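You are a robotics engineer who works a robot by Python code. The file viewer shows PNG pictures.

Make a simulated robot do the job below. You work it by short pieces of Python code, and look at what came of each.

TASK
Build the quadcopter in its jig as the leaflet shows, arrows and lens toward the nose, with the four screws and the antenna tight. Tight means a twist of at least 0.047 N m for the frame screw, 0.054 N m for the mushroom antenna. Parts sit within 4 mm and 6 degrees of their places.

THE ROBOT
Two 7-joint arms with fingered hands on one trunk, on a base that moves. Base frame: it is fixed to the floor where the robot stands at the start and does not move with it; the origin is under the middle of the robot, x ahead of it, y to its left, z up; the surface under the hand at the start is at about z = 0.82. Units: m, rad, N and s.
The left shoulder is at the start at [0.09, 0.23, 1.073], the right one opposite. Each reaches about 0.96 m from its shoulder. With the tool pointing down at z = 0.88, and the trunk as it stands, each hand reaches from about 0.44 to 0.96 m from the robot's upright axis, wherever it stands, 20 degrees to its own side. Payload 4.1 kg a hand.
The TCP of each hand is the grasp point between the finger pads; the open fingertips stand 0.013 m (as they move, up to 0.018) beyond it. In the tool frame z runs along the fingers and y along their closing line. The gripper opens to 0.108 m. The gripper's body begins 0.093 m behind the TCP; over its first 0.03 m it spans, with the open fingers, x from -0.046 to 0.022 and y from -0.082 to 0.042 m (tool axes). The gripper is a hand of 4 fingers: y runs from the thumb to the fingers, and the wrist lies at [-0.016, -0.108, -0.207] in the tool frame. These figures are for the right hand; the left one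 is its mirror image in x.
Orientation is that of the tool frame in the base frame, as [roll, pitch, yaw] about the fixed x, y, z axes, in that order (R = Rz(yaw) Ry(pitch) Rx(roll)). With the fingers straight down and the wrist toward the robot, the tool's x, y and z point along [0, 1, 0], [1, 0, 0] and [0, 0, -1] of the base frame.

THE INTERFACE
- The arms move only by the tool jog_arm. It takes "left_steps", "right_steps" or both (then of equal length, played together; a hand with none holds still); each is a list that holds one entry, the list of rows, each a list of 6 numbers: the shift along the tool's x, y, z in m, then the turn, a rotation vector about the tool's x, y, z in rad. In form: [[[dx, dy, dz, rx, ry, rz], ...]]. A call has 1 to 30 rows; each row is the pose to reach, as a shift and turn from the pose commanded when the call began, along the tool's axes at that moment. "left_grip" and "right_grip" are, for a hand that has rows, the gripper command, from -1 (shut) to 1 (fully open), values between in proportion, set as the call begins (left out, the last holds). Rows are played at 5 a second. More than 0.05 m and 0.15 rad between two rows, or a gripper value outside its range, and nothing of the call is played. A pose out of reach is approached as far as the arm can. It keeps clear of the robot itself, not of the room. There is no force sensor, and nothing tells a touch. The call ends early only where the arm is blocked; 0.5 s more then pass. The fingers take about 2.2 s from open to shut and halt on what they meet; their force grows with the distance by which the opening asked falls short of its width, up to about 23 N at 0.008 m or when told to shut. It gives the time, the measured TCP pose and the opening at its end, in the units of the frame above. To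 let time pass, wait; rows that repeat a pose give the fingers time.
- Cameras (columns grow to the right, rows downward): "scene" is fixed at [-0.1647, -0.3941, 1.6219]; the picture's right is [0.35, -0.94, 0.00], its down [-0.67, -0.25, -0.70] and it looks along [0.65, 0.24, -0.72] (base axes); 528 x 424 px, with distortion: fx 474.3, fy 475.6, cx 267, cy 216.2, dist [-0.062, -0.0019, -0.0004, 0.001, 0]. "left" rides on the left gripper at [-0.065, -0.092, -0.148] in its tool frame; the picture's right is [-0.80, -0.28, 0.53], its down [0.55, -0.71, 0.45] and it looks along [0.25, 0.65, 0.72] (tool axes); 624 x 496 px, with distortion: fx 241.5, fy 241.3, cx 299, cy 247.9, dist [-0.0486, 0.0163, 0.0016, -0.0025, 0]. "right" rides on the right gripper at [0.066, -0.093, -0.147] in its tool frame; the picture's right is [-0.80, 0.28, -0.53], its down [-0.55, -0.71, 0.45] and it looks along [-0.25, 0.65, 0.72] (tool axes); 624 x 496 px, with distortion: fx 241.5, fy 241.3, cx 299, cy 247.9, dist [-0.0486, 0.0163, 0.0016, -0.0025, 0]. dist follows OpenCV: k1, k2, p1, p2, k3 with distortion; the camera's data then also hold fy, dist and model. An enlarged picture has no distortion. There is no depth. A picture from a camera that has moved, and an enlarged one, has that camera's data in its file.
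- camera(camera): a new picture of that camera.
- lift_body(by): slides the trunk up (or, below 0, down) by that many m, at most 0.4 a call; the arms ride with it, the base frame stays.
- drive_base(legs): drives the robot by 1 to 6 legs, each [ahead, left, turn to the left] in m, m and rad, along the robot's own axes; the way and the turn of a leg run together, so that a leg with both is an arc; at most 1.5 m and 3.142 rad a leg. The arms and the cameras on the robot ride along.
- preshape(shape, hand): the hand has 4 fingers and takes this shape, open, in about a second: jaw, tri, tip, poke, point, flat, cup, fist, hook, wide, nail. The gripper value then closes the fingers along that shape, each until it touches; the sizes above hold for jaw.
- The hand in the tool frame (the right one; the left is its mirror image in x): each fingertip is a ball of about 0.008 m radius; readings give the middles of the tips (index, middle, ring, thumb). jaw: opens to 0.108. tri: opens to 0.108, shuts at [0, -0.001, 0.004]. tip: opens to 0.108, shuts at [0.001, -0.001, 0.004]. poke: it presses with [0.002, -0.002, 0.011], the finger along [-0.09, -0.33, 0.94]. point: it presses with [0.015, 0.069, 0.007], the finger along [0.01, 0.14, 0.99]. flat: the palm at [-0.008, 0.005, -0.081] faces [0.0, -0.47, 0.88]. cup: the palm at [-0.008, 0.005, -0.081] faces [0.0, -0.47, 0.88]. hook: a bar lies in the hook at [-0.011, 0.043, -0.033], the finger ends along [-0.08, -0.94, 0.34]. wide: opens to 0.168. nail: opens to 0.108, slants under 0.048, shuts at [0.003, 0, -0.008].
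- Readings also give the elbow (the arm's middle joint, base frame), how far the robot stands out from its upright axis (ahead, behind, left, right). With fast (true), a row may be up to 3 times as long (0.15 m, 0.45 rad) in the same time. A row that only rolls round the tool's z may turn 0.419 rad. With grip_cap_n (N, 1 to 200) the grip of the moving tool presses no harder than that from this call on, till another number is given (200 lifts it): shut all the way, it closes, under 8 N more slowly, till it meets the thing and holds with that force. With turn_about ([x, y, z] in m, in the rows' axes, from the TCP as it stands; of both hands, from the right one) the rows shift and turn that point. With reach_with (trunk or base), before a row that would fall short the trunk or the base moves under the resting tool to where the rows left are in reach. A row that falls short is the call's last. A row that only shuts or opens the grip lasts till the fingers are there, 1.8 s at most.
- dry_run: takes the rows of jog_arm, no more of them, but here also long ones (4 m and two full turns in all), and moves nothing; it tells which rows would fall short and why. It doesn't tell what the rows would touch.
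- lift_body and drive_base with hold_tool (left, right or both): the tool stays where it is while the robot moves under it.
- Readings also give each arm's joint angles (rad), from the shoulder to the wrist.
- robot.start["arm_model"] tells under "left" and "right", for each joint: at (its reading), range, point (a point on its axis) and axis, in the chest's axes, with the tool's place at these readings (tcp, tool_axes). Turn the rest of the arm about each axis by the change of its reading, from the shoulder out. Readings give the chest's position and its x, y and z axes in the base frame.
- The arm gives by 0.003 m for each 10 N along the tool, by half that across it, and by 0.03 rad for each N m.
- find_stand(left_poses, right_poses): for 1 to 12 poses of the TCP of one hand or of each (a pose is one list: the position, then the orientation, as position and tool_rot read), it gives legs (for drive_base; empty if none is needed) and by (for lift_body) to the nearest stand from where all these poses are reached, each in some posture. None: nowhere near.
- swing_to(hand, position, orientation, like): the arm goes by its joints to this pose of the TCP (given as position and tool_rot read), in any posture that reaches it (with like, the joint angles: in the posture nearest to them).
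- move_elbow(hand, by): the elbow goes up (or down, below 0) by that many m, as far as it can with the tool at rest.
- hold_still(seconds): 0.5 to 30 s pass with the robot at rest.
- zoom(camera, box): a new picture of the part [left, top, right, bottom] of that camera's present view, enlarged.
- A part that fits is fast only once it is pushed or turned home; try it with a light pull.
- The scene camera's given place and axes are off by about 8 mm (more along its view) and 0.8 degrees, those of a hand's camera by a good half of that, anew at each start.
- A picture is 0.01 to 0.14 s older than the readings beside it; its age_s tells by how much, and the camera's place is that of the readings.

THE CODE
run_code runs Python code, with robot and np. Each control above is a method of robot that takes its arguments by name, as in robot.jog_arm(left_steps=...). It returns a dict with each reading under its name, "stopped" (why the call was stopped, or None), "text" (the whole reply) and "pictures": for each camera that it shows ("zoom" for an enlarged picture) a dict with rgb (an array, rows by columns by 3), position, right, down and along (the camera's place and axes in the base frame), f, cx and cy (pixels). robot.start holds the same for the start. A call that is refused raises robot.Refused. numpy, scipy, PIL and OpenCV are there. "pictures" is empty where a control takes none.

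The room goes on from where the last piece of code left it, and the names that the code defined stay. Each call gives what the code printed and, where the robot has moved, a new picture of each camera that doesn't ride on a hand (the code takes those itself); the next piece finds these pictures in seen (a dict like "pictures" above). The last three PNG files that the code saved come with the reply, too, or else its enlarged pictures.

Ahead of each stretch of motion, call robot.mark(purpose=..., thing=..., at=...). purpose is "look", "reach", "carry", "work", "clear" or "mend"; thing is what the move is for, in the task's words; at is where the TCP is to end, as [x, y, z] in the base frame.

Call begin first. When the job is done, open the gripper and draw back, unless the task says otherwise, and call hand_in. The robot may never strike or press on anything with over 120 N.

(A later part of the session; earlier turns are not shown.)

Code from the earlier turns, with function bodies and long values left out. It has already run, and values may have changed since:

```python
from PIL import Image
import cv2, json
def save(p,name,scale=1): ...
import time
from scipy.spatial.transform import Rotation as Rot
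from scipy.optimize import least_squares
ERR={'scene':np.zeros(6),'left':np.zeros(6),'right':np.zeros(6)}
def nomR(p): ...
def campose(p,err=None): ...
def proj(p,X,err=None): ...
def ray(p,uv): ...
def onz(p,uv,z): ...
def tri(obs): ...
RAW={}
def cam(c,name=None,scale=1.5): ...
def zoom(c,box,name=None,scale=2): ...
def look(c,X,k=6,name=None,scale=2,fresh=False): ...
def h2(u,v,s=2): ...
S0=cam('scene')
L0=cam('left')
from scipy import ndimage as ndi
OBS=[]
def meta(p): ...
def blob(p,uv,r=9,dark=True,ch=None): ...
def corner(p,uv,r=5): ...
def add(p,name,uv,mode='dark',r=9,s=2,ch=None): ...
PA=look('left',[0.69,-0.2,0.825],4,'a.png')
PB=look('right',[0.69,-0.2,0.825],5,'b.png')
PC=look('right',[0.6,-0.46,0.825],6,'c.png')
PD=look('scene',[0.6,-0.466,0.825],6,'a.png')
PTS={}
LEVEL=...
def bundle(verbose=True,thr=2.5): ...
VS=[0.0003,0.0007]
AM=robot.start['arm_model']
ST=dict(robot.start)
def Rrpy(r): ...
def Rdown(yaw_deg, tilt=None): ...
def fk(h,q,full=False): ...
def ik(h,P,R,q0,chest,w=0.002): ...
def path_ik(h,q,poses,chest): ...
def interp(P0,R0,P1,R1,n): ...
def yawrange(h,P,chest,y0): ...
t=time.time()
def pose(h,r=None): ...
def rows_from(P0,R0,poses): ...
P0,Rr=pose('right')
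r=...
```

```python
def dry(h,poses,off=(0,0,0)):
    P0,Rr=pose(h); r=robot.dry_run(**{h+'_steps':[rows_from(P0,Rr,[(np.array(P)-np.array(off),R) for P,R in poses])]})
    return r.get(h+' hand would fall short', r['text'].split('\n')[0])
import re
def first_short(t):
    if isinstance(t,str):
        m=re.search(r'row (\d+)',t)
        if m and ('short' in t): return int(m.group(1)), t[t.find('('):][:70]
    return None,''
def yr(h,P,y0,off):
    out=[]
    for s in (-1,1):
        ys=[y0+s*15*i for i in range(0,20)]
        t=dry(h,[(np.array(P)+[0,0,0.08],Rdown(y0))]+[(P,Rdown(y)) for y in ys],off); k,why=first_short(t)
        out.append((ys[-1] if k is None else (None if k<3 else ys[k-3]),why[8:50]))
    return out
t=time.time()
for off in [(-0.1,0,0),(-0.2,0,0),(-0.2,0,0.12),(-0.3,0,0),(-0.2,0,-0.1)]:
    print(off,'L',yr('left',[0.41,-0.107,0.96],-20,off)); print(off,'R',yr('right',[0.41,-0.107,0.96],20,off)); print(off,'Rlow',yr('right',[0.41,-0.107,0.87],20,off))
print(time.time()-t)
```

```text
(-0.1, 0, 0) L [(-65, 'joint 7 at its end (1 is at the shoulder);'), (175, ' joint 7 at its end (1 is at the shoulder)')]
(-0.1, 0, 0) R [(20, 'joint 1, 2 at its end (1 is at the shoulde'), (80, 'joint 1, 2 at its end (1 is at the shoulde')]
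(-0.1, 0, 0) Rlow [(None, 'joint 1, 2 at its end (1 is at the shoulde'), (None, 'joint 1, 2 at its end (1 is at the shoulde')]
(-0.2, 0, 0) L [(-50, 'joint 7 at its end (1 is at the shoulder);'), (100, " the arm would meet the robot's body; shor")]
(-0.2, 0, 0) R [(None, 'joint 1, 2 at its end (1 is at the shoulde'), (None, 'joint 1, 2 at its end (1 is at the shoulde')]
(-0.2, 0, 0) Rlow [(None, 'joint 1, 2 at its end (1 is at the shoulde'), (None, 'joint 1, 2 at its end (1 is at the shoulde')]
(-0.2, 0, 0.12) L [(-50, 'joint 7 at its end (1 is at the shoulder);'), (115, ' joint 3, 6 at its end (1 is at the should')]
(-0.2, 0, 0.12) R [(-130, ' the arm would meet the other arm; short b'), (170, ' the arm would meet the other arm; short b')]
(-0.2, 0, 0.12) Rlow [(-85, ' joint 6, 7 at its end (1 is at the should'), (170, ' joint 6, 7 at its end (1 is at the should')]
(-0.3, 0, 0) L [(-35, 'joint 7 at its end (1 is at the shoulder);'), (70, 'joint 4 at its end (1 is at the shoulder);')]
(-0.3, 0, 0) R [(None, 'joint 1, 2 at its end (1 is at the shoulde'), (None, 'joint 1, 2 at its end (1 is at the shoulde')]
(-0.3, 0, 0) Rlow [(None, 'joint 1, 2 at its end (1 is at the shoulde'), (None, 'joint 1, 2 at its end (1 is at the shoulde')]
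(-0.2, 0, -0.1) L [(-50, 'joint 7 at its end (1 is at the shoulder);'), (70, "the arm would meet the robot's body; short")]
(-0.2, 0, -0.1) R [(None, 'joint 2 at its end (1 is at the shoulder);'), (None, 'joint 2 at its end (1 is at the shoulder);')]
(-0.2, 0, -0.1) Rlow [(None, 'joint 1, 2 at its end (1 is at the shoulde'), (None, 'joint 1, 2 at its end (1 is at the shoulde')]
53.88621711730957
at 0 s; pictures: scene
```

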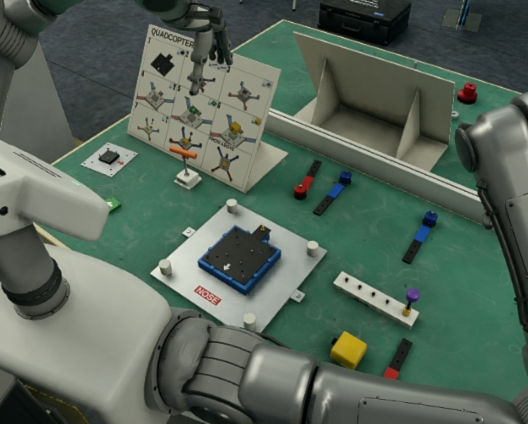

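```python
rng=np.random.default_rng(0)
def margin(h,q):
    lo,hi=np.array(AM[h]['range']).T; return np.minimum(q-lo,hi-q)
def sols(h,P,R,chest,n=40):
    lo,hi=np.array(AM[h]['range']).T; out=[]
    for i in range(n):
        q,e,el=ik(h,P,R,rng.uniform(lo,hi),chest,w=0.0005)
        if e<1e-3 and all(np.abs(q-o[0]).max()>0.35 for o in out): out.append((q,el))
    return sorted(out,key=lambda o:o[0][0])
for h,P,y,ch in [('right',[0.41,-0.107,0.87],30,[-0.17,0,1.164]),('left',[0.41,-0.107,0.87],-30,[-0.17,0,1.164])]:
    print(h,P,y,ch)
    for q,el in sols(h,P,Rdown(y),np.array(ch),60): print(np.round(q,2),np.round(el,2),round(margin(h,q).min(),2))
print(robot.find_stand(right_poses=[list(P)+list(Rot.from_matrix(Rdown(y)).as_euler('xyz')) for P,y in [([0.41,-0.107,0.87],30),([0.272,-0.184,0.87],60),([0.207,-0.445,0.84],0),([0.741,-0.254,0.84],0),([0.67,-0.473,0.84],0)]],left_poses=[list(P)+list(Rot.from_matrix(Rdown(y)).as_euler('xyz')) for P,y in [([0.41,-0.107,0.87],-30),([0.61,0.36,0.83],0),([0.653,-0.163,0.84],-30)]])['text'])
```

```text
right [0.41, -0.107, 0.87] 30 [-0.17, 0, 1.164]
[ 0.45 -0.04 -0.18  2.09  0.19 -1.86 -0.07] [ 0.09 -0.2   0.83] 0.14
[ 0.46  0.03  0.13  1.98 -2.82  1.83  2.8 ] [ 0.1  -0.24  0.84] 0.04
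[ 0.67  0.71 -0.78  2.18  0.64 -1.43  0.71] [ 0.15 -0.44  0.95] 0.33
[ 0.78  0.8  -0.66  1.9  -2.25  1.3  -2.69] [ 0.17 -0.46  1.  ] 0.31
[ 1.03  0.99 -1.29  2.2   0.68 -1.08  1.07] [ 0.19 -0.49  1.09] 0.32
[ 1.12  0.99 -1.15  1.89 -2.13  1.   -2.42] [ 0.2  -0.48  1.13] 0.58
[ 1.33  1.04 -1.67  2.19  0.61 -0.87  1.32] [ 0.21 -0.48  1.18] 0.32
[ 1.7   0.98 -2.18  2.15  0.39 -0.62  1.74] [ 0.23 -0.43  1.28] 0.36
[ 1.71  0.96 -1.92  1.89 -2.13  0.58 -1.99] [ 0.24 -0.42  1.28] 0.62
[ 1.94  0.83 -2.53  2.07  0.01 -0.44  2.3 ] [ 0.24 -0.37  1.34] 0.04
[ 2.03  0.72 -2.33  1.93 -2.45  0.37 -1.35] [ 0.25 -0.32  1.37] 0.24
left [0.41, -0.107, 0.87] -30 [-0.17, 0, 1.164]
[ 0.55 -0.35 -0.45  1.73 -0.13 -1.69  0.13] [0.09 0.08 0.87] 0.05
[ 0.67 -0.06 -0.7   1.8   0.16 -1.68  0.49] [0.15 0.17 0.88] 0.32
[ 0.98  0.31 -1.09  1.88  0.51 -1.48  1.  ] [0.24 0.28 0.97] 0.52
[ 1.12  0.39 -0.97  1.64 -2.42  1.36 -2.35] [0.27 0.29 1.04] 0.45
[ 1.4   0.5  -1.57  1.92  0.69 -1.14  1.44] [0.29 0.3  1.13] 0.59
[ 1.69  0.46 -1.7   1.6  -2.08  0.85 -1.88] [0.3  0.25 1.24] 0.79
[ 1.98  0.36 -2.27  1.89  0.56 -0.58  2.17] [0.28 0.19 1.32] 0.3
[ 2.    0.32 -2.09  1.58 -1.96  0.52 -1.61] [0.27 0.17 1.33] 0.48
[ 2.36 -0.09 -2.49  1.67 -2.68  0.21 -0.3 ] [0.17 0.01 1.37] 0.08
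legs: [[0.0, -0.075, 0.0]]
by: -0.2
at 0 s; pictures: scene
```

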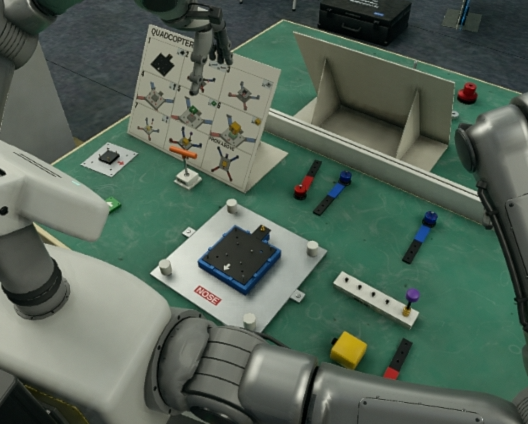

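```python
PT1=look('scene',[0.614,0.361,0.83],6,'a.png'); PT2=look('left',[0.614,0.361,0.83],6,'b.png'); PT3=look('left',[0.46,0.257,0.82],6,'c.png')
```

```text
at 0 s; pictures: a.png, b.png, c.png
```

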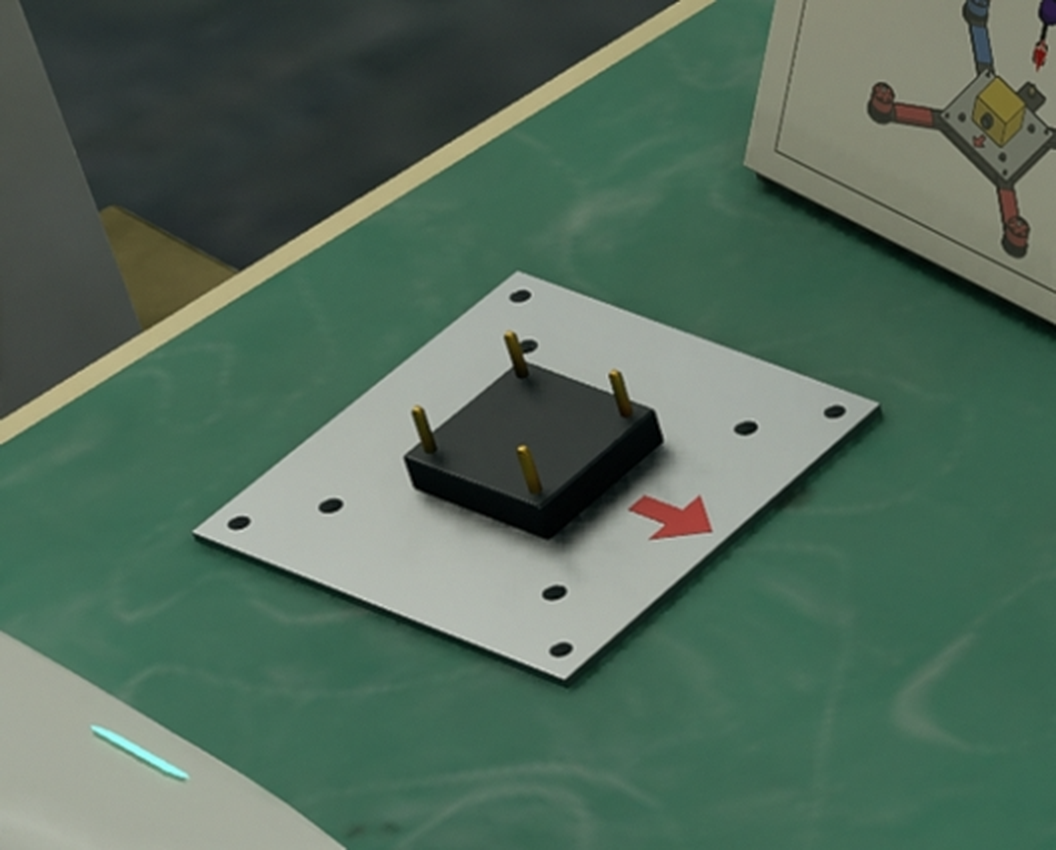

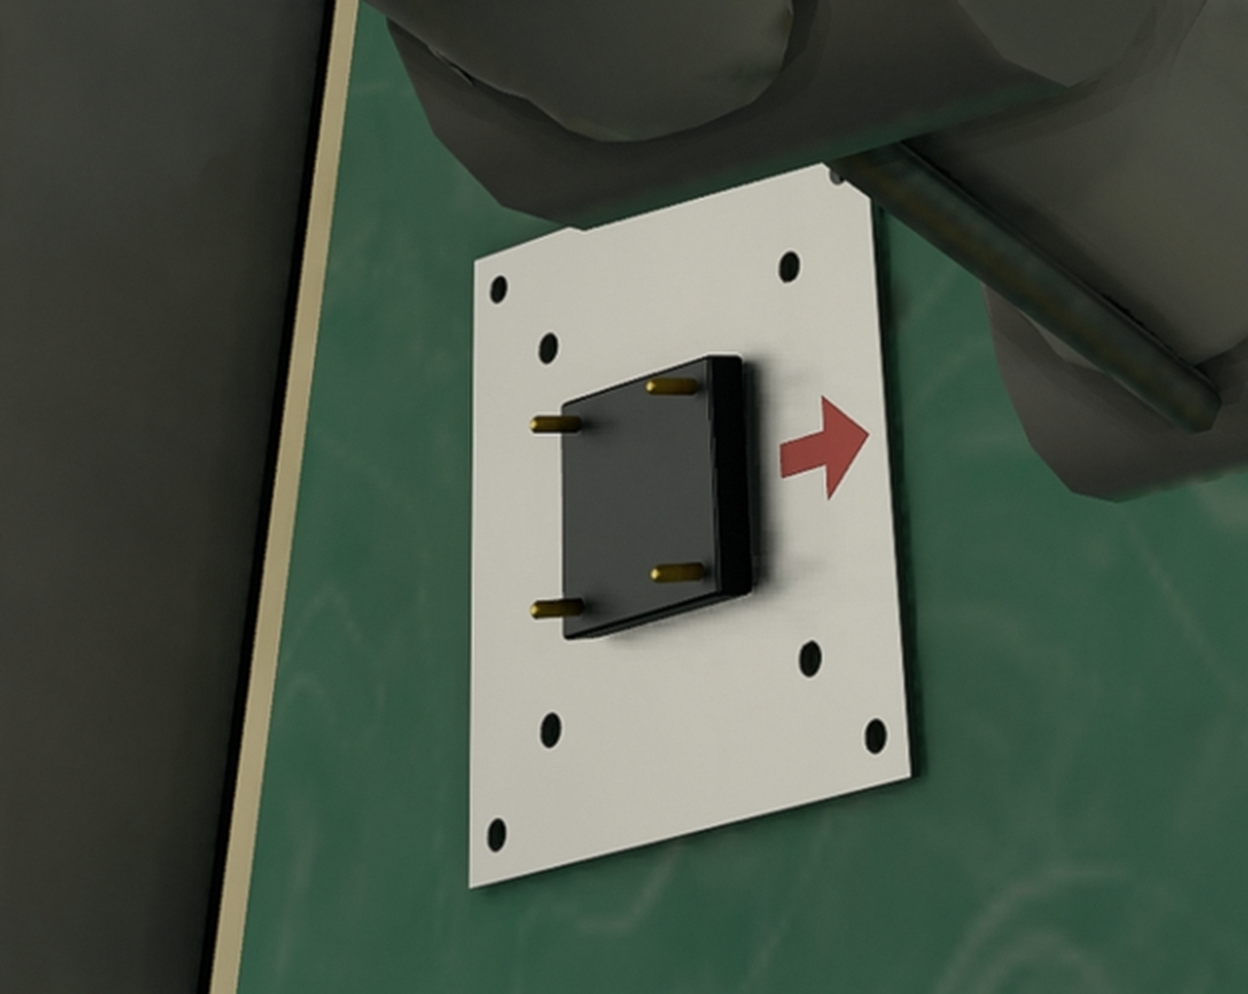

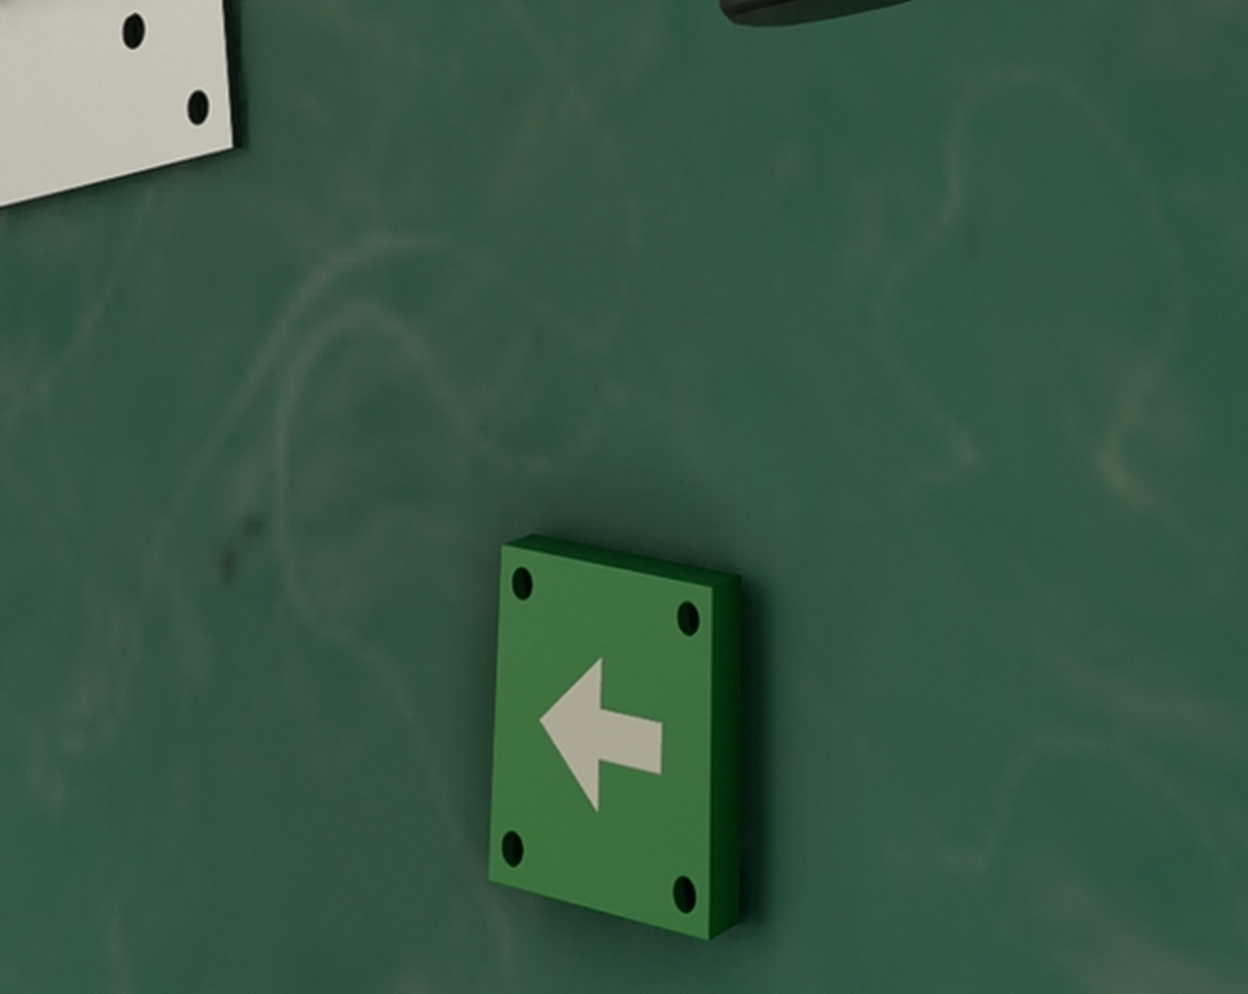

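```python
for n,a,b in [('e0',(510,334),(534,424)),('e1',(615,372),(650,386)),('e2',(522,449),(654,574)),('e3',(417,408),(534,610))]:
    add(PT1,n,a,'raw'); add(PT2,n,b,'raw')
for n,a,b in [('blk1',(654,408),(709,357)),('blk2',(541,508),(719,595)),('blk3',(404,457),(564,638)),('pc0',(519,271),(475,262)),('pc2',(566,680),(910,776)),('pc3',(193,533),(470,887))]:
    X,e=tri([(PT1,h2(*a)),(PT2,h2(*b))]); print(n,X,np.round(e,4))
LEVEL.append(['e0','e1','e2','e3']); bundle(False); print([PTS['e%d'%i] for i in range(4)])
print('green corners',[onz(PT3,h2(*a),PTS['g0'][2]) for a in [(502,546),(713,587),(709,939),(489,880)]])
SH={'right':np.array([0.069,-0.237,0.001]),'left':np.array([0.075,0.236,0.0])}
def wd(h,P,yaw,st):
    w=np.array(P)+Rdown(yaw)@np.array([-0.016 if h=='right' else 0.016,-0.108,-0.207]); a=np.radians(st[2]); Rz=Rot.from_euler('z',a).as_matrix()
    return np.linalg.norm(w-(np.array([st[0],st[1],1.044+st[3]])+Rz@SH[h]))
for q4 in (0.035,0.4,0.8,2.3,2.51):
    q=np.array([1.1,0.9,-1.3,q4,0.6,-1,1]); _,_,pts,_=fk('right',q,True); print(q4,np.linalg.norm(pts[5]-SH['right']))
best=[]
for x in np.arange(-0.25,0.01,0.025):
 for y in (-0.1,-0.05,0,0.05):
  for dz in (0.08,0.12,0.16,0.2):
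    st=(x,y,0,dz); tot=[];ch=[]
    for h,A,B,dy,rng_ in [('right',[0.67,-0.473,0.84],[0.486,-0.243,0.868],-47.4,range(25,110,10)),('right',[0.741,-0.254,0.84],[0.545,-0.03,0.868],44.2,range(10,80,10)),('left',[0.653,-0.163,0.84],[0.331,0.03,0.868],-58.2,range(-40,60,10))]:
        m=[(min(min(d-0.36,0.73-d) for d in (wd(h,A,yw,st),wd(h,B,yw+dy,st))),yw) for yw in rng_]; m=max(m); tot.append(m[0]); ch.append(m[1])
    best.append((round(min(tot),3),np.round(st,3).tolist(),ch,np.round(tot,3).tolist()))
for b in sorted(best,reverse=True)[:8]: print(b)
```

```text
blk1 [0.6302 0.3381 0.8293] [0.0001 0.0001]
blk2 [0.5907 0.3425 0.8294] [0.0002 0.0002]
blk3 [0.5965 0.3829 0.8283] [0. 0.]
pc0 [0.674  0.4066 0.8193] [0. 0.]
pc2 [0.5525 0.3139 0.8183] [0.0001 0.0001]
pc3 [0.567  0.4222 0.8178] [0. 0.]
[array([0.6309, 0.374 , 0.8406]), array([0.627 , 0.3436, 0.8406]), array([0.5963, 0.3478, 0.8406]), array([0.6004, 0.3782, 0.8406])]
green corners [array([0.4854, 0.2687, 0.8247]), array([0.4713, 0.232 , 0.8247]), array([0.4349, 0.2463, 0.8247]), array([0.4491, 0.2829, 0.8247])]
0.035 0.7270895831197535
0.4 0.7331728494818894
0.8 0.7123127210013891
2.3 0.4066078822969754
2.51 0.3423346102269549
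(np.float64(0.043), [-0.075, -0.05, 0.0, 0.2], [25, 10, -40], [0.065, 0.057, 0.043])
(np.float64(0.043), [-0.1, -0.05, 0.0, 0.16], [25, 10, -40], [0.054, 0.043, 0.05])
(np.float64(0.042), [-0.1, 0.0, 0.0, 0.08], [25, 10, -40], [0.048, 0.055, 0.042])
(np.float64(0.041), [-0.1, -0.05, 0.0, 0.12], [25, 10, -40], [0.062, 0.051, 0.041])
(np.float64(0.041), [-0.1, -0.1, 0.0, 0.16], [25, 10, -40], [0.07, 0.041, 0.048])
(np.float64(0.04), [-0.075, 0.0, 0.0, 0.2], [25, 10, -40], [0.045, 0.055, 0.04])
(np.float64(0.04), [-0.075, -0.1, 0.0, 0.2], [25, 10, -40], [0.079, 0.055, 0.04])
(np.float64(0.038), [-0.075, 0.0, 0.0, 0.16], [25, 10, -40], [0.048, 0.065, 0.038])
at 0 s; pictures: none, as the robot has not moved
```

```python
for n,a,b in [('TR',(281,70),(490/1.5,266/1.5)),('BR',(246,193),(597/1.5,484/1.5)),('foot',(287,153),(563/1.5,361/1.5)),('handleR',(195,155),(490/1.5,525/1.5))]:
    print(n,tri([(S0,a),(L0,b)]))
X,_=tri([(S0,(281,70)),(L0,(490/1.5,266/1.5))]); print('TL',onz(S0,(149,24),X[2]))
print('divider base',onz(S0,(330,160),0.818),onz(S0,(480,222),0.818))
def upd(r):
    for k,v in r.items():
        if k not in('pictures','text'): ST[k]=v
    if r.get('stopped'): print('STOPPED:',r['stopped'])
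    for k,v in r.items():
        if 'short' in k or 'block' in k: print(k,v)
    return r
def yaw_of(R): return np.degrees(np.arctan2(R[1,1],R[0,1]))
def show(h):
    P,R=pose(h); print(h,'t',ST['t'],P,'yaw %.2f'%yaw_of(R),'z',np.round(R[:,2],4),'w',ST[h+'_width'],'q',np.round(ST[h+'_joint angles'],2),'el',ST[h+'_elbow'])
def plan(P0,R0,wps,smooth=True):
    # wps: (P,R[,m per row[,rad per row]])
    out=[]; P,R=np.array(P0,float),R0
    for w in wps:
        v=w[2] if len(w)>2 else 0.04; om=w[3] if len(w)>3 else 0.13
        n=max(1,int(np.ceil(max(np.linalg.norm(np.array(w[0])-P)/v,Rot.from_matrix(R.T@w[1]).magnitude()/om)-1e-6)))
        out+=interp(P,R,w[0],w[1],n); P,R=np.array(w[0],float),w[1]
    if smooth and len(out)>1:
        a=[(np.array(P0,float),R0)]+out+[out[-1]]; a=[a[0]]+a
        out=[((a[i][0]+a[i+1][0]*2+a[i+2][0])/4,Rot.from_matrix([a[i][1],a[i+1][1],a[i+2][1]]).mean([1,2,1]).as_matrix()) for i in range(len(a)-2)]+[out[-1]]
    return out
def gv(w): return float(np.clip(w/0.108*2-1,-1,1))
def stretch(ps,n):
    return ps+[ps[-1]]*(n-len(ps))
def move(left=None,right=None,lg=None,rg=None,smooth=True,test=False,base=None,**kw):
    ps={}; ref={}
    for h,w in (('left',left),('right',right)):
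        if w is not None:
            ref[h]=(base or {}).get(h) or pose(h); ps[h]=plan(*ref[h],w,smooth)
    n=max(len(p) for p in ps.values())
    for h in ps: ps[h]=stretch(ps[h],n)
    if test:
        k=max(1,int(np.ceil(n/30))); r=robot.dry_run(**{h+'_steps':[rows_from(*ref[h],ps[h][::-1][::k][::-1])] for h in ps}); print(n,'rows:',[l for l in r['text'].split('\n') if 'fingertips' not in l]); return ps
    i=0; nch=int(np.ceil(n/30)); m=int(np.ceil(n/nch))
    while i<n:
        a={h+'_steps':[rows_from(*ref[h],ps[h][i:i+m])] for h in ps}
        if i==0:
            if lg is not None: a['left_grip']=lg
            if rg is not None: a['right_grip']=rg
        r=upd(robot.jog_arm(**a,**kw))
        for h in ps: ref[h]=ps[h][min(i+m,n)-1]
        i+=m
        if r.get('stopped'): break
    for h in ps:
        P,R=pose(h); print(' err mm',(P-ref[h][0])*1000,'mrad',np.round(Rot.from_matrix(R@ref[h][1].T).as_rotvec()*1000,1),end=' | '); show(h)
    return r
robot.mark(purpose='reach',thing='blue arm',at=[0.34,-0.51,1.265])
r=upd(robot.drive_base(legs=[[-0.10,0,0]])); print(r['text'])
r=upd(robot.lift_body(by=0.14)); print(r['text'])
```

```text
TR (array([ 0.7604, -0.0722,  1.0819]), [0.0002696338189669705, 0.0002696338189670411])
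BR (array([ 0.6147, -0.0338,  0.8179]), [0.002065906969886574, 0.002065906969886593])
foot (array([ 0.7932, -0.083 ,  0.8237]), [0.0010189603077321815, 0.001018960307732053])
handleR (array([0.6002, 0.0848, 0.9161]), [0.0002625493308654934, 0.0002625493308654016])
TL [0.8763 0.3394 1.0819]
divider base [ 0.8102 -0.1969  0.818 ] [ 0.7127 -0.587   0.818 ]
t: 1.7
left_position: [0.4645, -0.0039, 1.1623]
left_tool_rot: [-3.138, -0.001, 1.572]
left_width: 0.1077
left_shape: jaw
left_fingertips: [[-0.0087, 0.0609, 0.0034], [0.0097, 0.0628, 0.0034], [0.0276, 0.0624, -0.0001], [0.0072, -0.0611, 0.0022]]
left_joint angles: [1.99, 0.773, -1.054, 1.52, -1.689, 1.752, -1.977]
left_elbow: [0.3089, 0.3263, 1.2678]
right_position: [0.3434, -0.5121, 1.1251]
right_tool_rot: [-3.137, -0.001, 1.57]
right_width: 0.1079
right_shape: jaw
right_fingertips: [[0.0095, 0.0617, 0.0038], [-0.0096, 0.0618, 0.0036], [-0.0281, 0.0617, -0.0001], [-0.0068, -0.0619, 0.0019]]
right_joint angles: [0.12, 1.635, 0.737, 2.063, 1.7, -1.735, 0.569]
right_elbow: [0.0058, -0.6228, 1.0922]
trunk travel left (down, up): [-0.55, 0.39]
robot x, y, heading: [-0.1019, -0.003, 0.003]
stands out: [0.645, 0.289, 0.399, 0.692]
chest position: [-0.0946, -0.0012, 1.0429]
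chest axes: [[1.0, -0.0001, -0.0036], [0.0001, 1.0, 0.0018], [0.0036, -0.0018, 1.0]]
t: 4.0
left_position: [0.4656, -0.0036, 1.3012]
left_tool_rot: [-3.138, -0.001, 1.572]
left_width: 0.1077
left_shape: jaw
left_fingertips: [[-0.0087, 0.0609, 0.0034], [0.0097, 0.0628, 0.0034], [0.0276, 0.0624, -0.0001], [0.0072, -0.0611, 0.0022]]
left_joint angles: [1.993, 0.771, -1.054, 1.517, -1.688, 1.756, -1.981]
left_elbow: [0.3093, 0.3253, 1.408]
right_position: [0.3431, -0.5114, 1.2649]
right_tool_rot: [-3.137, -0.001, 1.57]
right_width: 0.1079
right_shape: jaw
right_fingertips: [[0.0095, 0.0617, 0.0038], [-0.0096, 0.0618, 0.0036], [-0.0281, 0.0617, -0.0001], [-0.0068, -0.0619, 0.0019]]
right_joint angles: [0.124, 1.639, 0.737, 2.059, 1.703, -1.737, 0.569]
right_elbow: [0.0051, -0.6184, 1.2295]
trunk travel left (down, up): [-0.69, 0.25]
robot x, y, heading: [-0.1018, -0.003, 0.003]
stands out: [0.645, 0.289, 0.398, 0.692]
chest position: [-0.094, -0.0024, 1.1799]
chest axes: [[1.0, 0.0, -0.0034], [0.0001, 1.0, 0.002], [0.0034, -0.002, 1.0]]
at 4 s; pictures: scene
```

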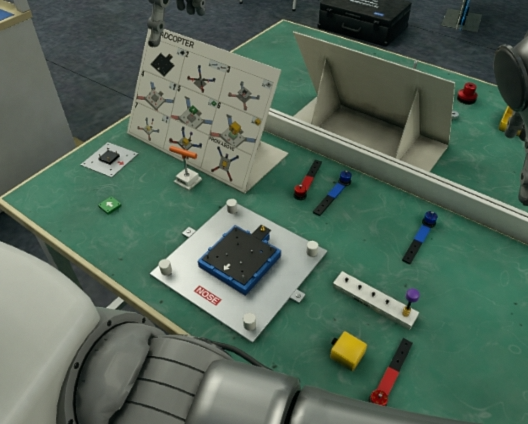

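```python
def detect(p,Xs,rad=0.002,dark=True,search=25,tol=2.5,ch=None,verbose=False):
    Xs=np.array(Xs); uv=proj(p,Xs); H,W=p['rgb'].shape[:2]; c,R=campose(p)
    rp=rad*p['f']/np.mean((Xs-c)@R[:,2]); g=p['rgb'].astype(float); g=g.mean(2) if ch is None else g@np.array(ch,float)
    g=np.log(g+15); s=max(1.2,rp/1.5); resp=ndi.gaussian_laplace(g,s)*s*s*(1 if dark else -1)
    ins=(uv[:,0]>8)&(uv[:,0]<W-8)&(uv[:,1]>8)&(uv[:,1]<H-8)
    if not ins.any(): return [None]*len(Xs),None
    dy,dx=np.mgrid[-search:search+1,-search:search+1]; sc=0
    for u,v in uv[ins]: sc=sc+np.sqrt(np.clip(ndi.map_coordinates(resp,[v+dy,u+dx],order=1,cval=0),0,None))
    k=np.unravel_index(np.argmax(sc),sc.shape); sh=np.array([dx[k],dy[k]]); out=[]
    for i,u in enumerate(uv):
        q=None
        if ins[i]:
            u=u+sh
            if 6<u[0]<W-6 and 6<u[1]<H-6 and ndi.map_coordinates(resp,[[u[1]],[u[0]]],order=1)[0]>0.04:
                try: q=blob(p,u,int(max(5,rp*2.0+2)),dark,ch)
                except Exception as e: q=None
                if q is not None and np.linalg.norm(q-u)>tol+0.15*rp: q=None
        out.append(q)
    return out,sh
def mark_img(p,uvs,name=None,scale=1):
    im=p['rgb'].copy()
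    im=cv2.resize(im,None,fx=scale,fy=scale,interpolation=cv2.INTER_CUBIC)
    for q in uvs:
        if q is not None: cv2.drawMarker(im,tuple(int(round((x+.5)*scale-.5)) for x in q),(255,0,255),cv2.MARKER_CROSS,7,1)
    if name: Image.fromarray(im).save(name)
    return im
GROUPS={'rA':(['rA0','rA1','rA2'],0.002,True),'bA':(['bA0','bA1','bA2'],0.002,True),'rB':(['rB0','rB1','rB2'],0.002,True),'bB':(['bB0','bB1','bB2'],0.002,True),
 'top':(['p0','p1','p2','p3','q0','q1','q2','q3'],0.0022,True),'g':(['g0','g1','g2','g3'],0.0018,True),'pins':(['sTL','sTR','sNL','sNR','tTL','tTR','tNL','tNR'],0.001,False),'h':(['hTL','hTR','hNL','hNR'],0.002,True)}
def inview(c,X,m=0):
    p=RAW[c]; cc,R=campose(p); x=(np.array(X)-cc)@R
    if x[2]<0.03 or abs(x[0]/x[2])>1.6 or abs(x[1]/x[2])>1.3: return False
    uv=proj(p,np.array(X,float)); H,W=p['rgb'].shape[:2]; return m<uv[0]<W-m and m<uv[1]<H-m
def fitzoom(c,Xs,pad=0.012,kmax=6,name=None,scale=2):
    p=RAW[c]; H,W=p['rgb'].shape[:2]; Xs=np.array(Xs); uv=proj(p,Xs); cc,R=campose(p); pp=pad*p['f']/np.mean((Xs-cc)@R[:,2])
    lo=uv.min(0)-pp; hi=uv.max(0)+pp; k=max(1.3,min(kmax,W/(hi-lo)[0]/1.08,H/(hi-lo)[1]/1.08)); m=(lo+hi)/2; w,h=W/k,H/k
    l=np.clip(m[0]-w/2,0,W-w); t=np.clip(m[1]-h/2,0,H-h); return zoom(c,[l,t,l+w,t+h],name,scale)
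def sheet(ims,name,cols=3,w=416):
    ims=[cv2.resize(i,(w,int(w*0.8)),interpolation=cv2.INTER_AREA) for i in ims]; cols=min(cols,len(ims))
    while len(ims)%cols: ims.append(np.zeros_like(ims[0]))
    Image.fromarray(np.vstack([np.hstack(ims[i:i+cols]) for i in range(0,len(ims),cols)])).save(name)
def autoobs(c,groups,search=25,minfrac=0.6):
    cam(c); ims=[]
    for gname in groups:
        ns,rad,dark=GROUPS[gname]; ns=[n for n in ns if inview(c,PTS[n],3)]
        if len(ns)<3: continue
        Xs=[PTS[n] for n in ns]; p=fitzoom(c,Xs); qs,sh=detect(p,Xs,rad,dark,search); ok=sum(q is not None for q in qs)
        print(c,gname,ok,'/',len(ns),sh,end='; ')
        if ok>=max(3,minfrac*len(ns)):
            for n,q in zip(ns,qs):
                if q is not None: OBS.append((meta(p),q,n))
            ims.append(mark_img(p,qs))
    print(); return ims
n0=len(OBS)
ims=autoobs('left',GROUPS)+autoobs('right',GROUPS)+autoobs('scene',['g'])
sheet(ims,'b.png',4,312); bundle()
p=zoom('scene',[175,52,235,100],'a.png',1.5); cam('left','c.png',1)
```

```text
left rA 3 / 3 [2 2]; left bA 3 / 3 [1 3]; left bB 0 / 3 [-3  5]; left top 1 / 8 [1 0]; left g 2 / 4 [0 0]; left pins 5 / 8 [3 4]; left h 3 / 4 [-3 -2]; 
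right rA 3 / 3 [3 3]; right bA 3 / 3 [4 3]; right rB 3 / 3 [ 5 -1]; right bB 3 / 3 [2 1]; right pins 5 / 5 [5 3]; 
scene g 4 / 4 [0 0]; 
rms px 0.5473113290315529 n 133
scene [-6.3012 -2.4507  7.5817 -2.525  -3.2073  4.1403] sd [2.8 2.3 3.2 1.1 2.3 2.9]
left [ 2.5306 -2.4533  2.534  -0.1499  4.181  -7.2929] sd [2.3 2.3 3.1 2.1 1.8 3.2]
right [-0.4152  0.771  -5.8712  7.5916 -1.0842 -6.4383] sd [2.2 2.2 3.1 2.1 2.3 3. ]
outliers [('left', 'hNR', np.float64(3.6))]
view noise rms [0.0782 0.1589 0.0846 0.2701 0.5048 0.7529] pt sd [3.0264 2.6034 3.0508]
at 4 s; pictures: b.png, a.png, c.png
```

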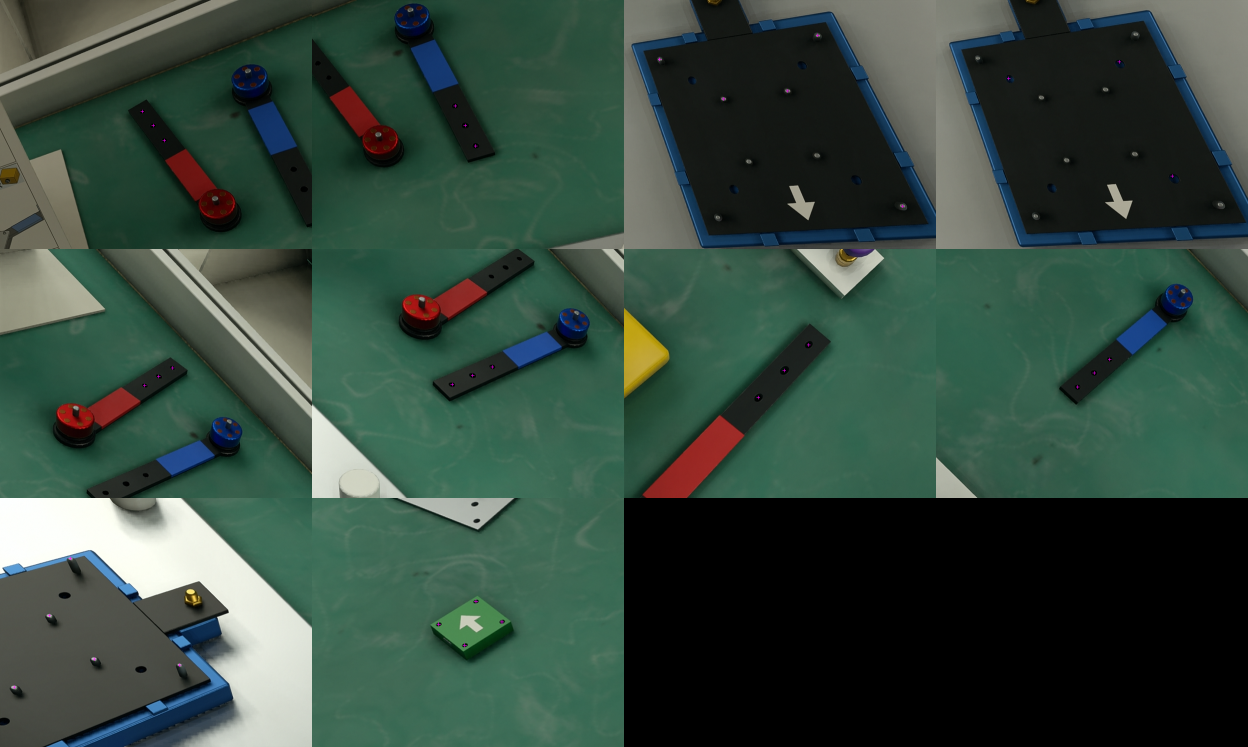

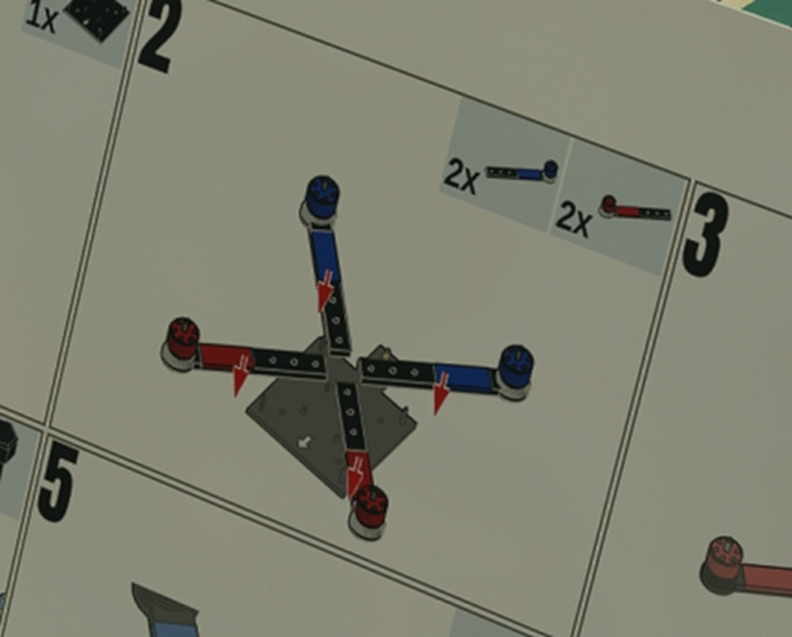

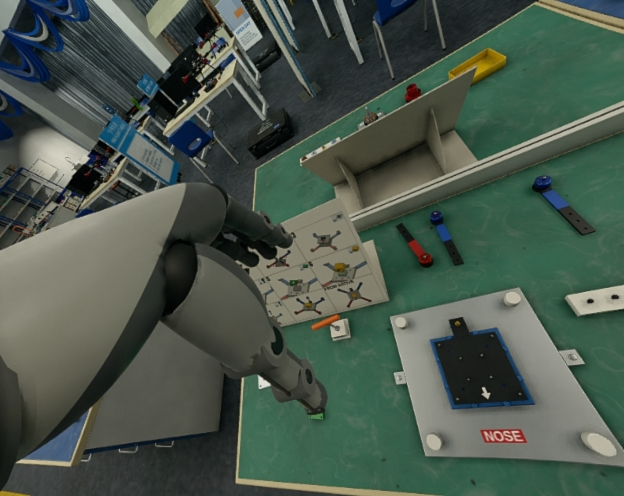

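```python
OBS[:]=[o for i,o in enumerate(OBS) if not(i>=n0 and o[2] in('hTL','hTR','hNL','hNR'))]
VS=[0.0004,0.001]; bundle()
def armpose(a):
    h=np.array([PTS[a+'%d'%i] for i in range(3)]); d=h[2]-h[0]; d[2]=0; d/=np.linalg.norm(d)
    if a+'m' in PTS: d=PTS[a+'m']-h[0]; d[2]=0; d/=np.linalg.norm(d)
    return h[0]+d*0.1302, np.degrees(np.arctan2(d[1],d[0]))
def slot(s):
    C=np.mean([PTS[k+n] for k in 'st' for n in('TL','TR','NL','NR')],0); d=PTS['t'+s]-C; d[2]=0; d/=np.linalg.norm(d)
    return PTS['s'+s]+d*0.1302, np.degrees(np.arctan2(d[1],d[0]))
for a in('rA','bA','bB','rB'): print(a,armpose(a), np.linalg.norm((PTS.get(a+'m',PTS[a+'0'])-PTS[a+'0'])[:2]))
for s in('TL','TR','NL','NR'): print(s,slot(s))
A=lambda *a: np.array(a,float)
_=move(left=[(A(0.653,-0.163,0.94),Rdown(10)),(A(0.653,-0.163,0.84),Rdown(10)),(A(0.653,-0.163,0.92),Rdown(10)),(A(0.331,0.03,0.92),Rdown(-48)),(A(0.331,0.03,0.868),Rdown(-48))],test=True)
_=move(right=[(A(0.67,-0.473,0.94),Rdown(35)),(A(0.67,-0.473,0.84),Rdown(35)),(A(0.67,-0.473,0.92),Rdown(35)),(A(0.486,-0.243,0.92),Rdown(-12)),(A(0.486,-0.243,0.868),Rdown(-12))],test=True)
```

```text
rms px 0.2476403520166004 n 130
scene [-7.1412 -2.1397  5.9089 -3.1493 -2.5739  4.9649] sd [2.9 2.3 3.3 1.2 2.5 2.9]
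left [ 1.8842 -2.5968  3.5247 -0.5097  5.7005 -6.1671] sd [2.3 2.3 3.1 2.3 2.  3.2]
right [-0.0412  1.3382 -5.7009  6.4326 -1.4717 -5.7723] sd [2.2 2.2 3.2 2.2 2.5 3.1]
outliers []
view noise rms [0.0324 0.1422 0.25   0.2803 0.621  0.6929] pt sd [3.1439 2.6877 3.2321]
rA (array([ 0.6505, -0.1645,  0.8254]), np.float64(177.57166342618592)) 0.12986889356218134
bA (array([ 0.7393, -0.2548,  0.8254]), np.float64(-14.713221596571605)) 0.1294575274122191
bB (array([ 0.668 , -0.4726,  0.8254]), np.float64(-13.135628319832248)) 0.12965891797894266
rB (array([ 0.2071, -0.4439,  0.8254]), np.float64(167.6052239360496)) 0.0
TL (array([ 0.5434, -0.0312,  0.859 ]), np.float64(29.485762168704028))
TR (array([ 0.484 , -0.2444,  0.859 ]), np.float64(-60.623332211792274))
NL (array([0.3305, 0.028 , 0.859 ]), np.float64(119.397056773825))
NR (array([ 0.2711, -0.1849,  0.859 ]), np.float64(-150.62777307700972))
30 rows: ['every row is in reach']
29 rows: ['every row is in reach']
at 4 s; pictures: scene
```

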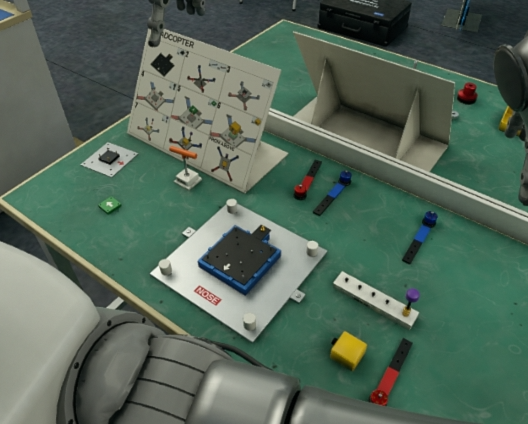

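```python
robot.mark(purpose='reach',thing='red arm (left hand) and blue arm (right hand)',at=[0.668,-0.473,0.93])
r=upd(robot.preshape(shape='tri',hand='right')); r=upd(robot.preshape(shape='tri',hand='left'))
r=move(left=[(A(0.6505,-0.1645,0.93),Rdown(10))],right=[(A(0.668,-0.4726,0.93),Rdown(35))],lg=gv(0.06),rg=gv(0.06))
print(ST['left_fingertips'],ST['right_fingertips'])
n0=len(OBS)
ims=autoobs('left',['rA','bA','bB','rB'])+autoobs('right',['rA','bA','bB','rB','pins'])
sheet(ims,'c.png',4,312); save(RAW['left'],'a.png',1.5); save(RAW['right'],'b.png',1.5)
```

```text
err mm [-0.2  1.3 -1.6] mrad [ 2.8 -4.2  0.7] | left t 9.9 [ 0.6503 -0.1632  0.9284] yaw 10.04 z [ 0.0042  0.0028 -1.    ] w 0.0599 q [ 1.62  0.07 -1.34  0.7  -2.14  1.25 -1.91] el [0.3599, 0.1101, 1.192]
 err mm [-1.7  1.5  2.2] mrad [ 3.1 -1.   2.3] | right t 9.9 [ 0.6663 -0.4711  0.9322] yaw 35.13 z [ 0.001   0.0031 -1.    ] w 0.0601 q [ 0.88  1.   -0.5   1.18  1.44 -1.2  -0.46] el [0.2408, -0.5084, 1.0996]
[[-0.0096, 0.0374, 0.0039], [0.0109, 0.0382, 0.0035], [0.0272, -0.0064, -0.0598], [0.0051, -0.0382, 0.0031]] [[0.0086, 0.0368, 0.0038], [-0.0098, 0.038, 0.0039], [-0.0266, -0.0065, -0.0597], [-0.0039, -0.0381, 0.0023]]
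left rA 3 / 3 [ 3 14]; left bA 2 / 3 [10 25]; 
right rA 3 / 3 [-2 -7]; right bA 1 / 3 [-2 -6]; right bB 0 / 3 [-10  10];
at 10 s; pictures: scene, c.png, a.png, b.png
```

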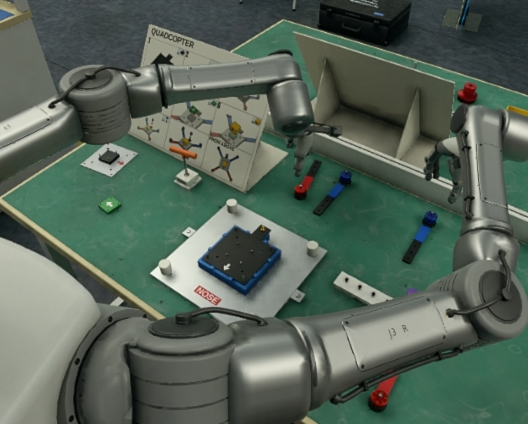

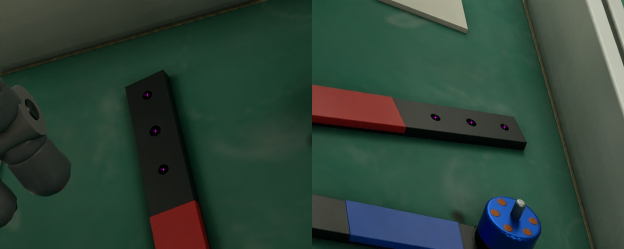

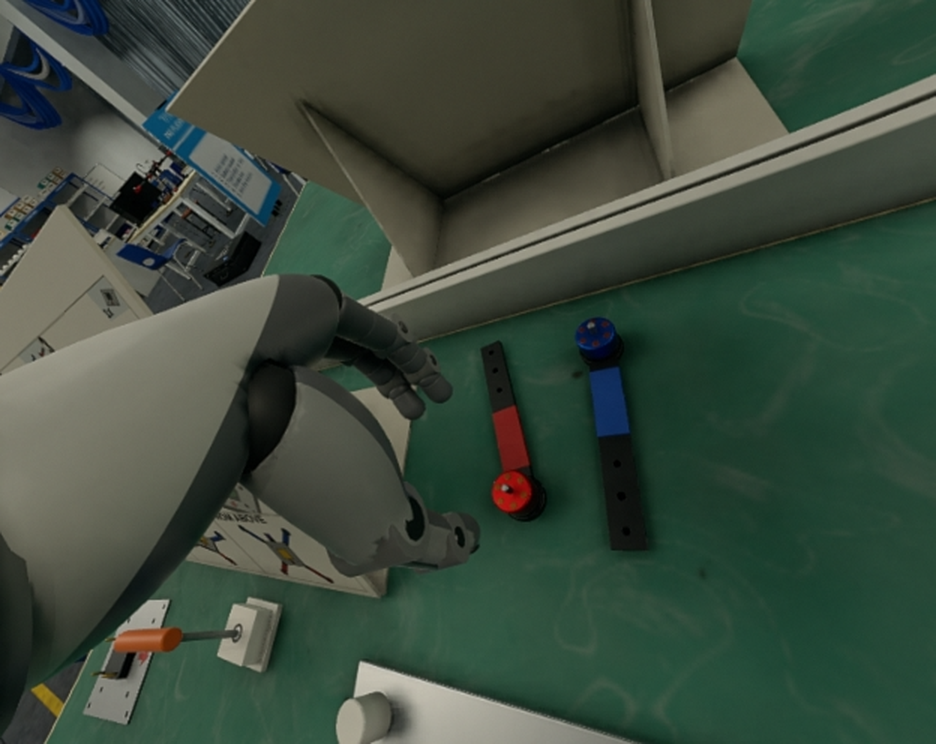

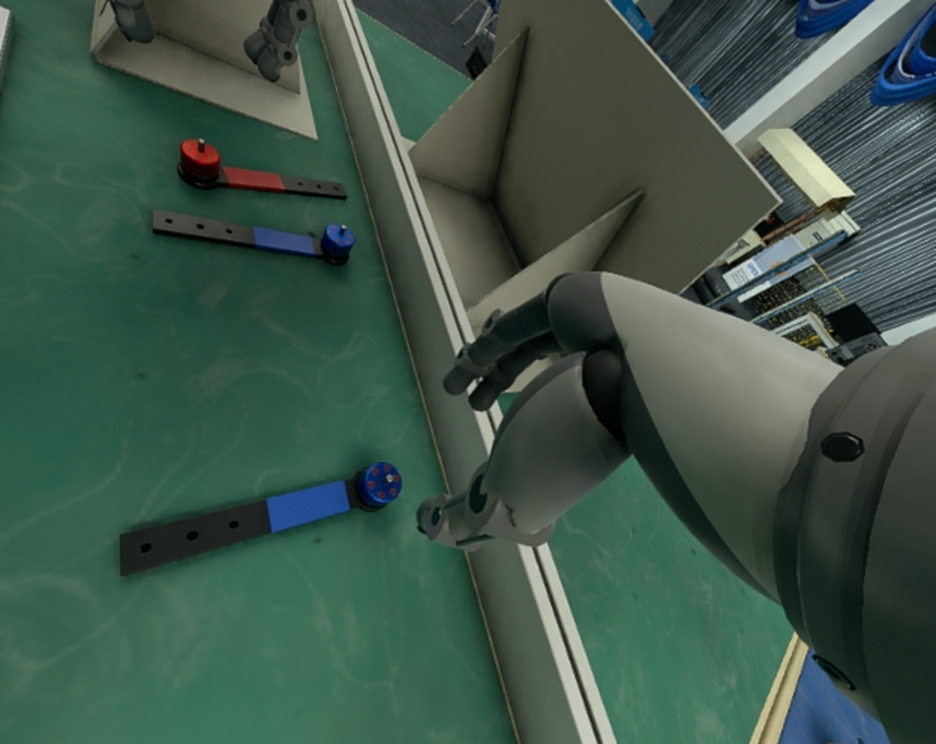

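```python
bundle()
ims=autoobs('left',['bA'],40)+autoobs('right',['bA','bB'],40)
PM=[]
for c,n in [('left','rAm'),('left','bAm'),('right','rAm'),('right','bAm'),('right','bBm')]:
    p=look(c,PTS[n],6); PM.append((p,n)); 
def crop(p,uv,r=60,s=3,marks=()):
    im=cv2.getRectSubPix(p['rgb'],(2*r+1,2*r+1),(float(round(uv[0])),float(round(uv[1]))))
    im=cv2.resize(im,None,fx=s,fy=s,interpolation=cv2.INTER_CUBIC); o=np.round(uv)-r
    for q in marks:
        if q is not None: cv2.drawMarker(im,tuple(int(round((x+.5)*s-.5)) for x in (np.array(q)-o)),(0,255,0),cv2.MARKER_CROSS,9,1)
    return im
cs=[]
for p,n in PM:
    u=proj(p,PTS[n]); q=blob(p,u,14,False,ch=[0,1,0]); print(n,u,q); cs.append(crop(p,u,40,3,[q]))
Image.fromarray(np.hstack(cs)).save('a.png')
p=fitzoom('right',[PTS['bB0'],PTS['bB2']]); mark_img(p,proj(p,np.array([PTS['bB%d'%i] for i in range(3)])),'b.png')
```

```text
rms px 0.25672225844502167 n 136
scene [-9.5743 -3.0296  5.8865 -4.3208 -1.0899  9.8693] sd [2.5 2.2 2.8 1.  2.1 2.3]
left [ 1.6447 -3.8147  3.3515 -0.4562  7.8437 -0.3585] sd [1.9 1.9 2.4 2.1 1.7 2.4]
right [-1.0845  2.3766 -6.6553  3.1515 -2.7326 -1.5371] sd [1.9 1.7 2.7 1.7 2.2 2.5]
outliers []
view noise rms [0.1114 0.3534 0.1636 0.5697 0.6886 0.5541] pt sd [1.7422 2.0516 2.9474]
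left bA 3 / 3 [5 9]; 
right bA 0 / 3 [4 1]; right bB 0 / 3 [ 1 14]; 
rAm [309.2186 245.1561] [309.8092 251.6616]
bAm [309.3222 251.6216] [311.2294 256.4414]
rAm [312.13  247.718] [311.6915 245.3723]
bAm [314.2723 250.1447] [317.3101 250.0078]
bBm [316.1304 244.8933] [324.1533 249.9151]
at 10 s; pictures: a.png, b.png
```

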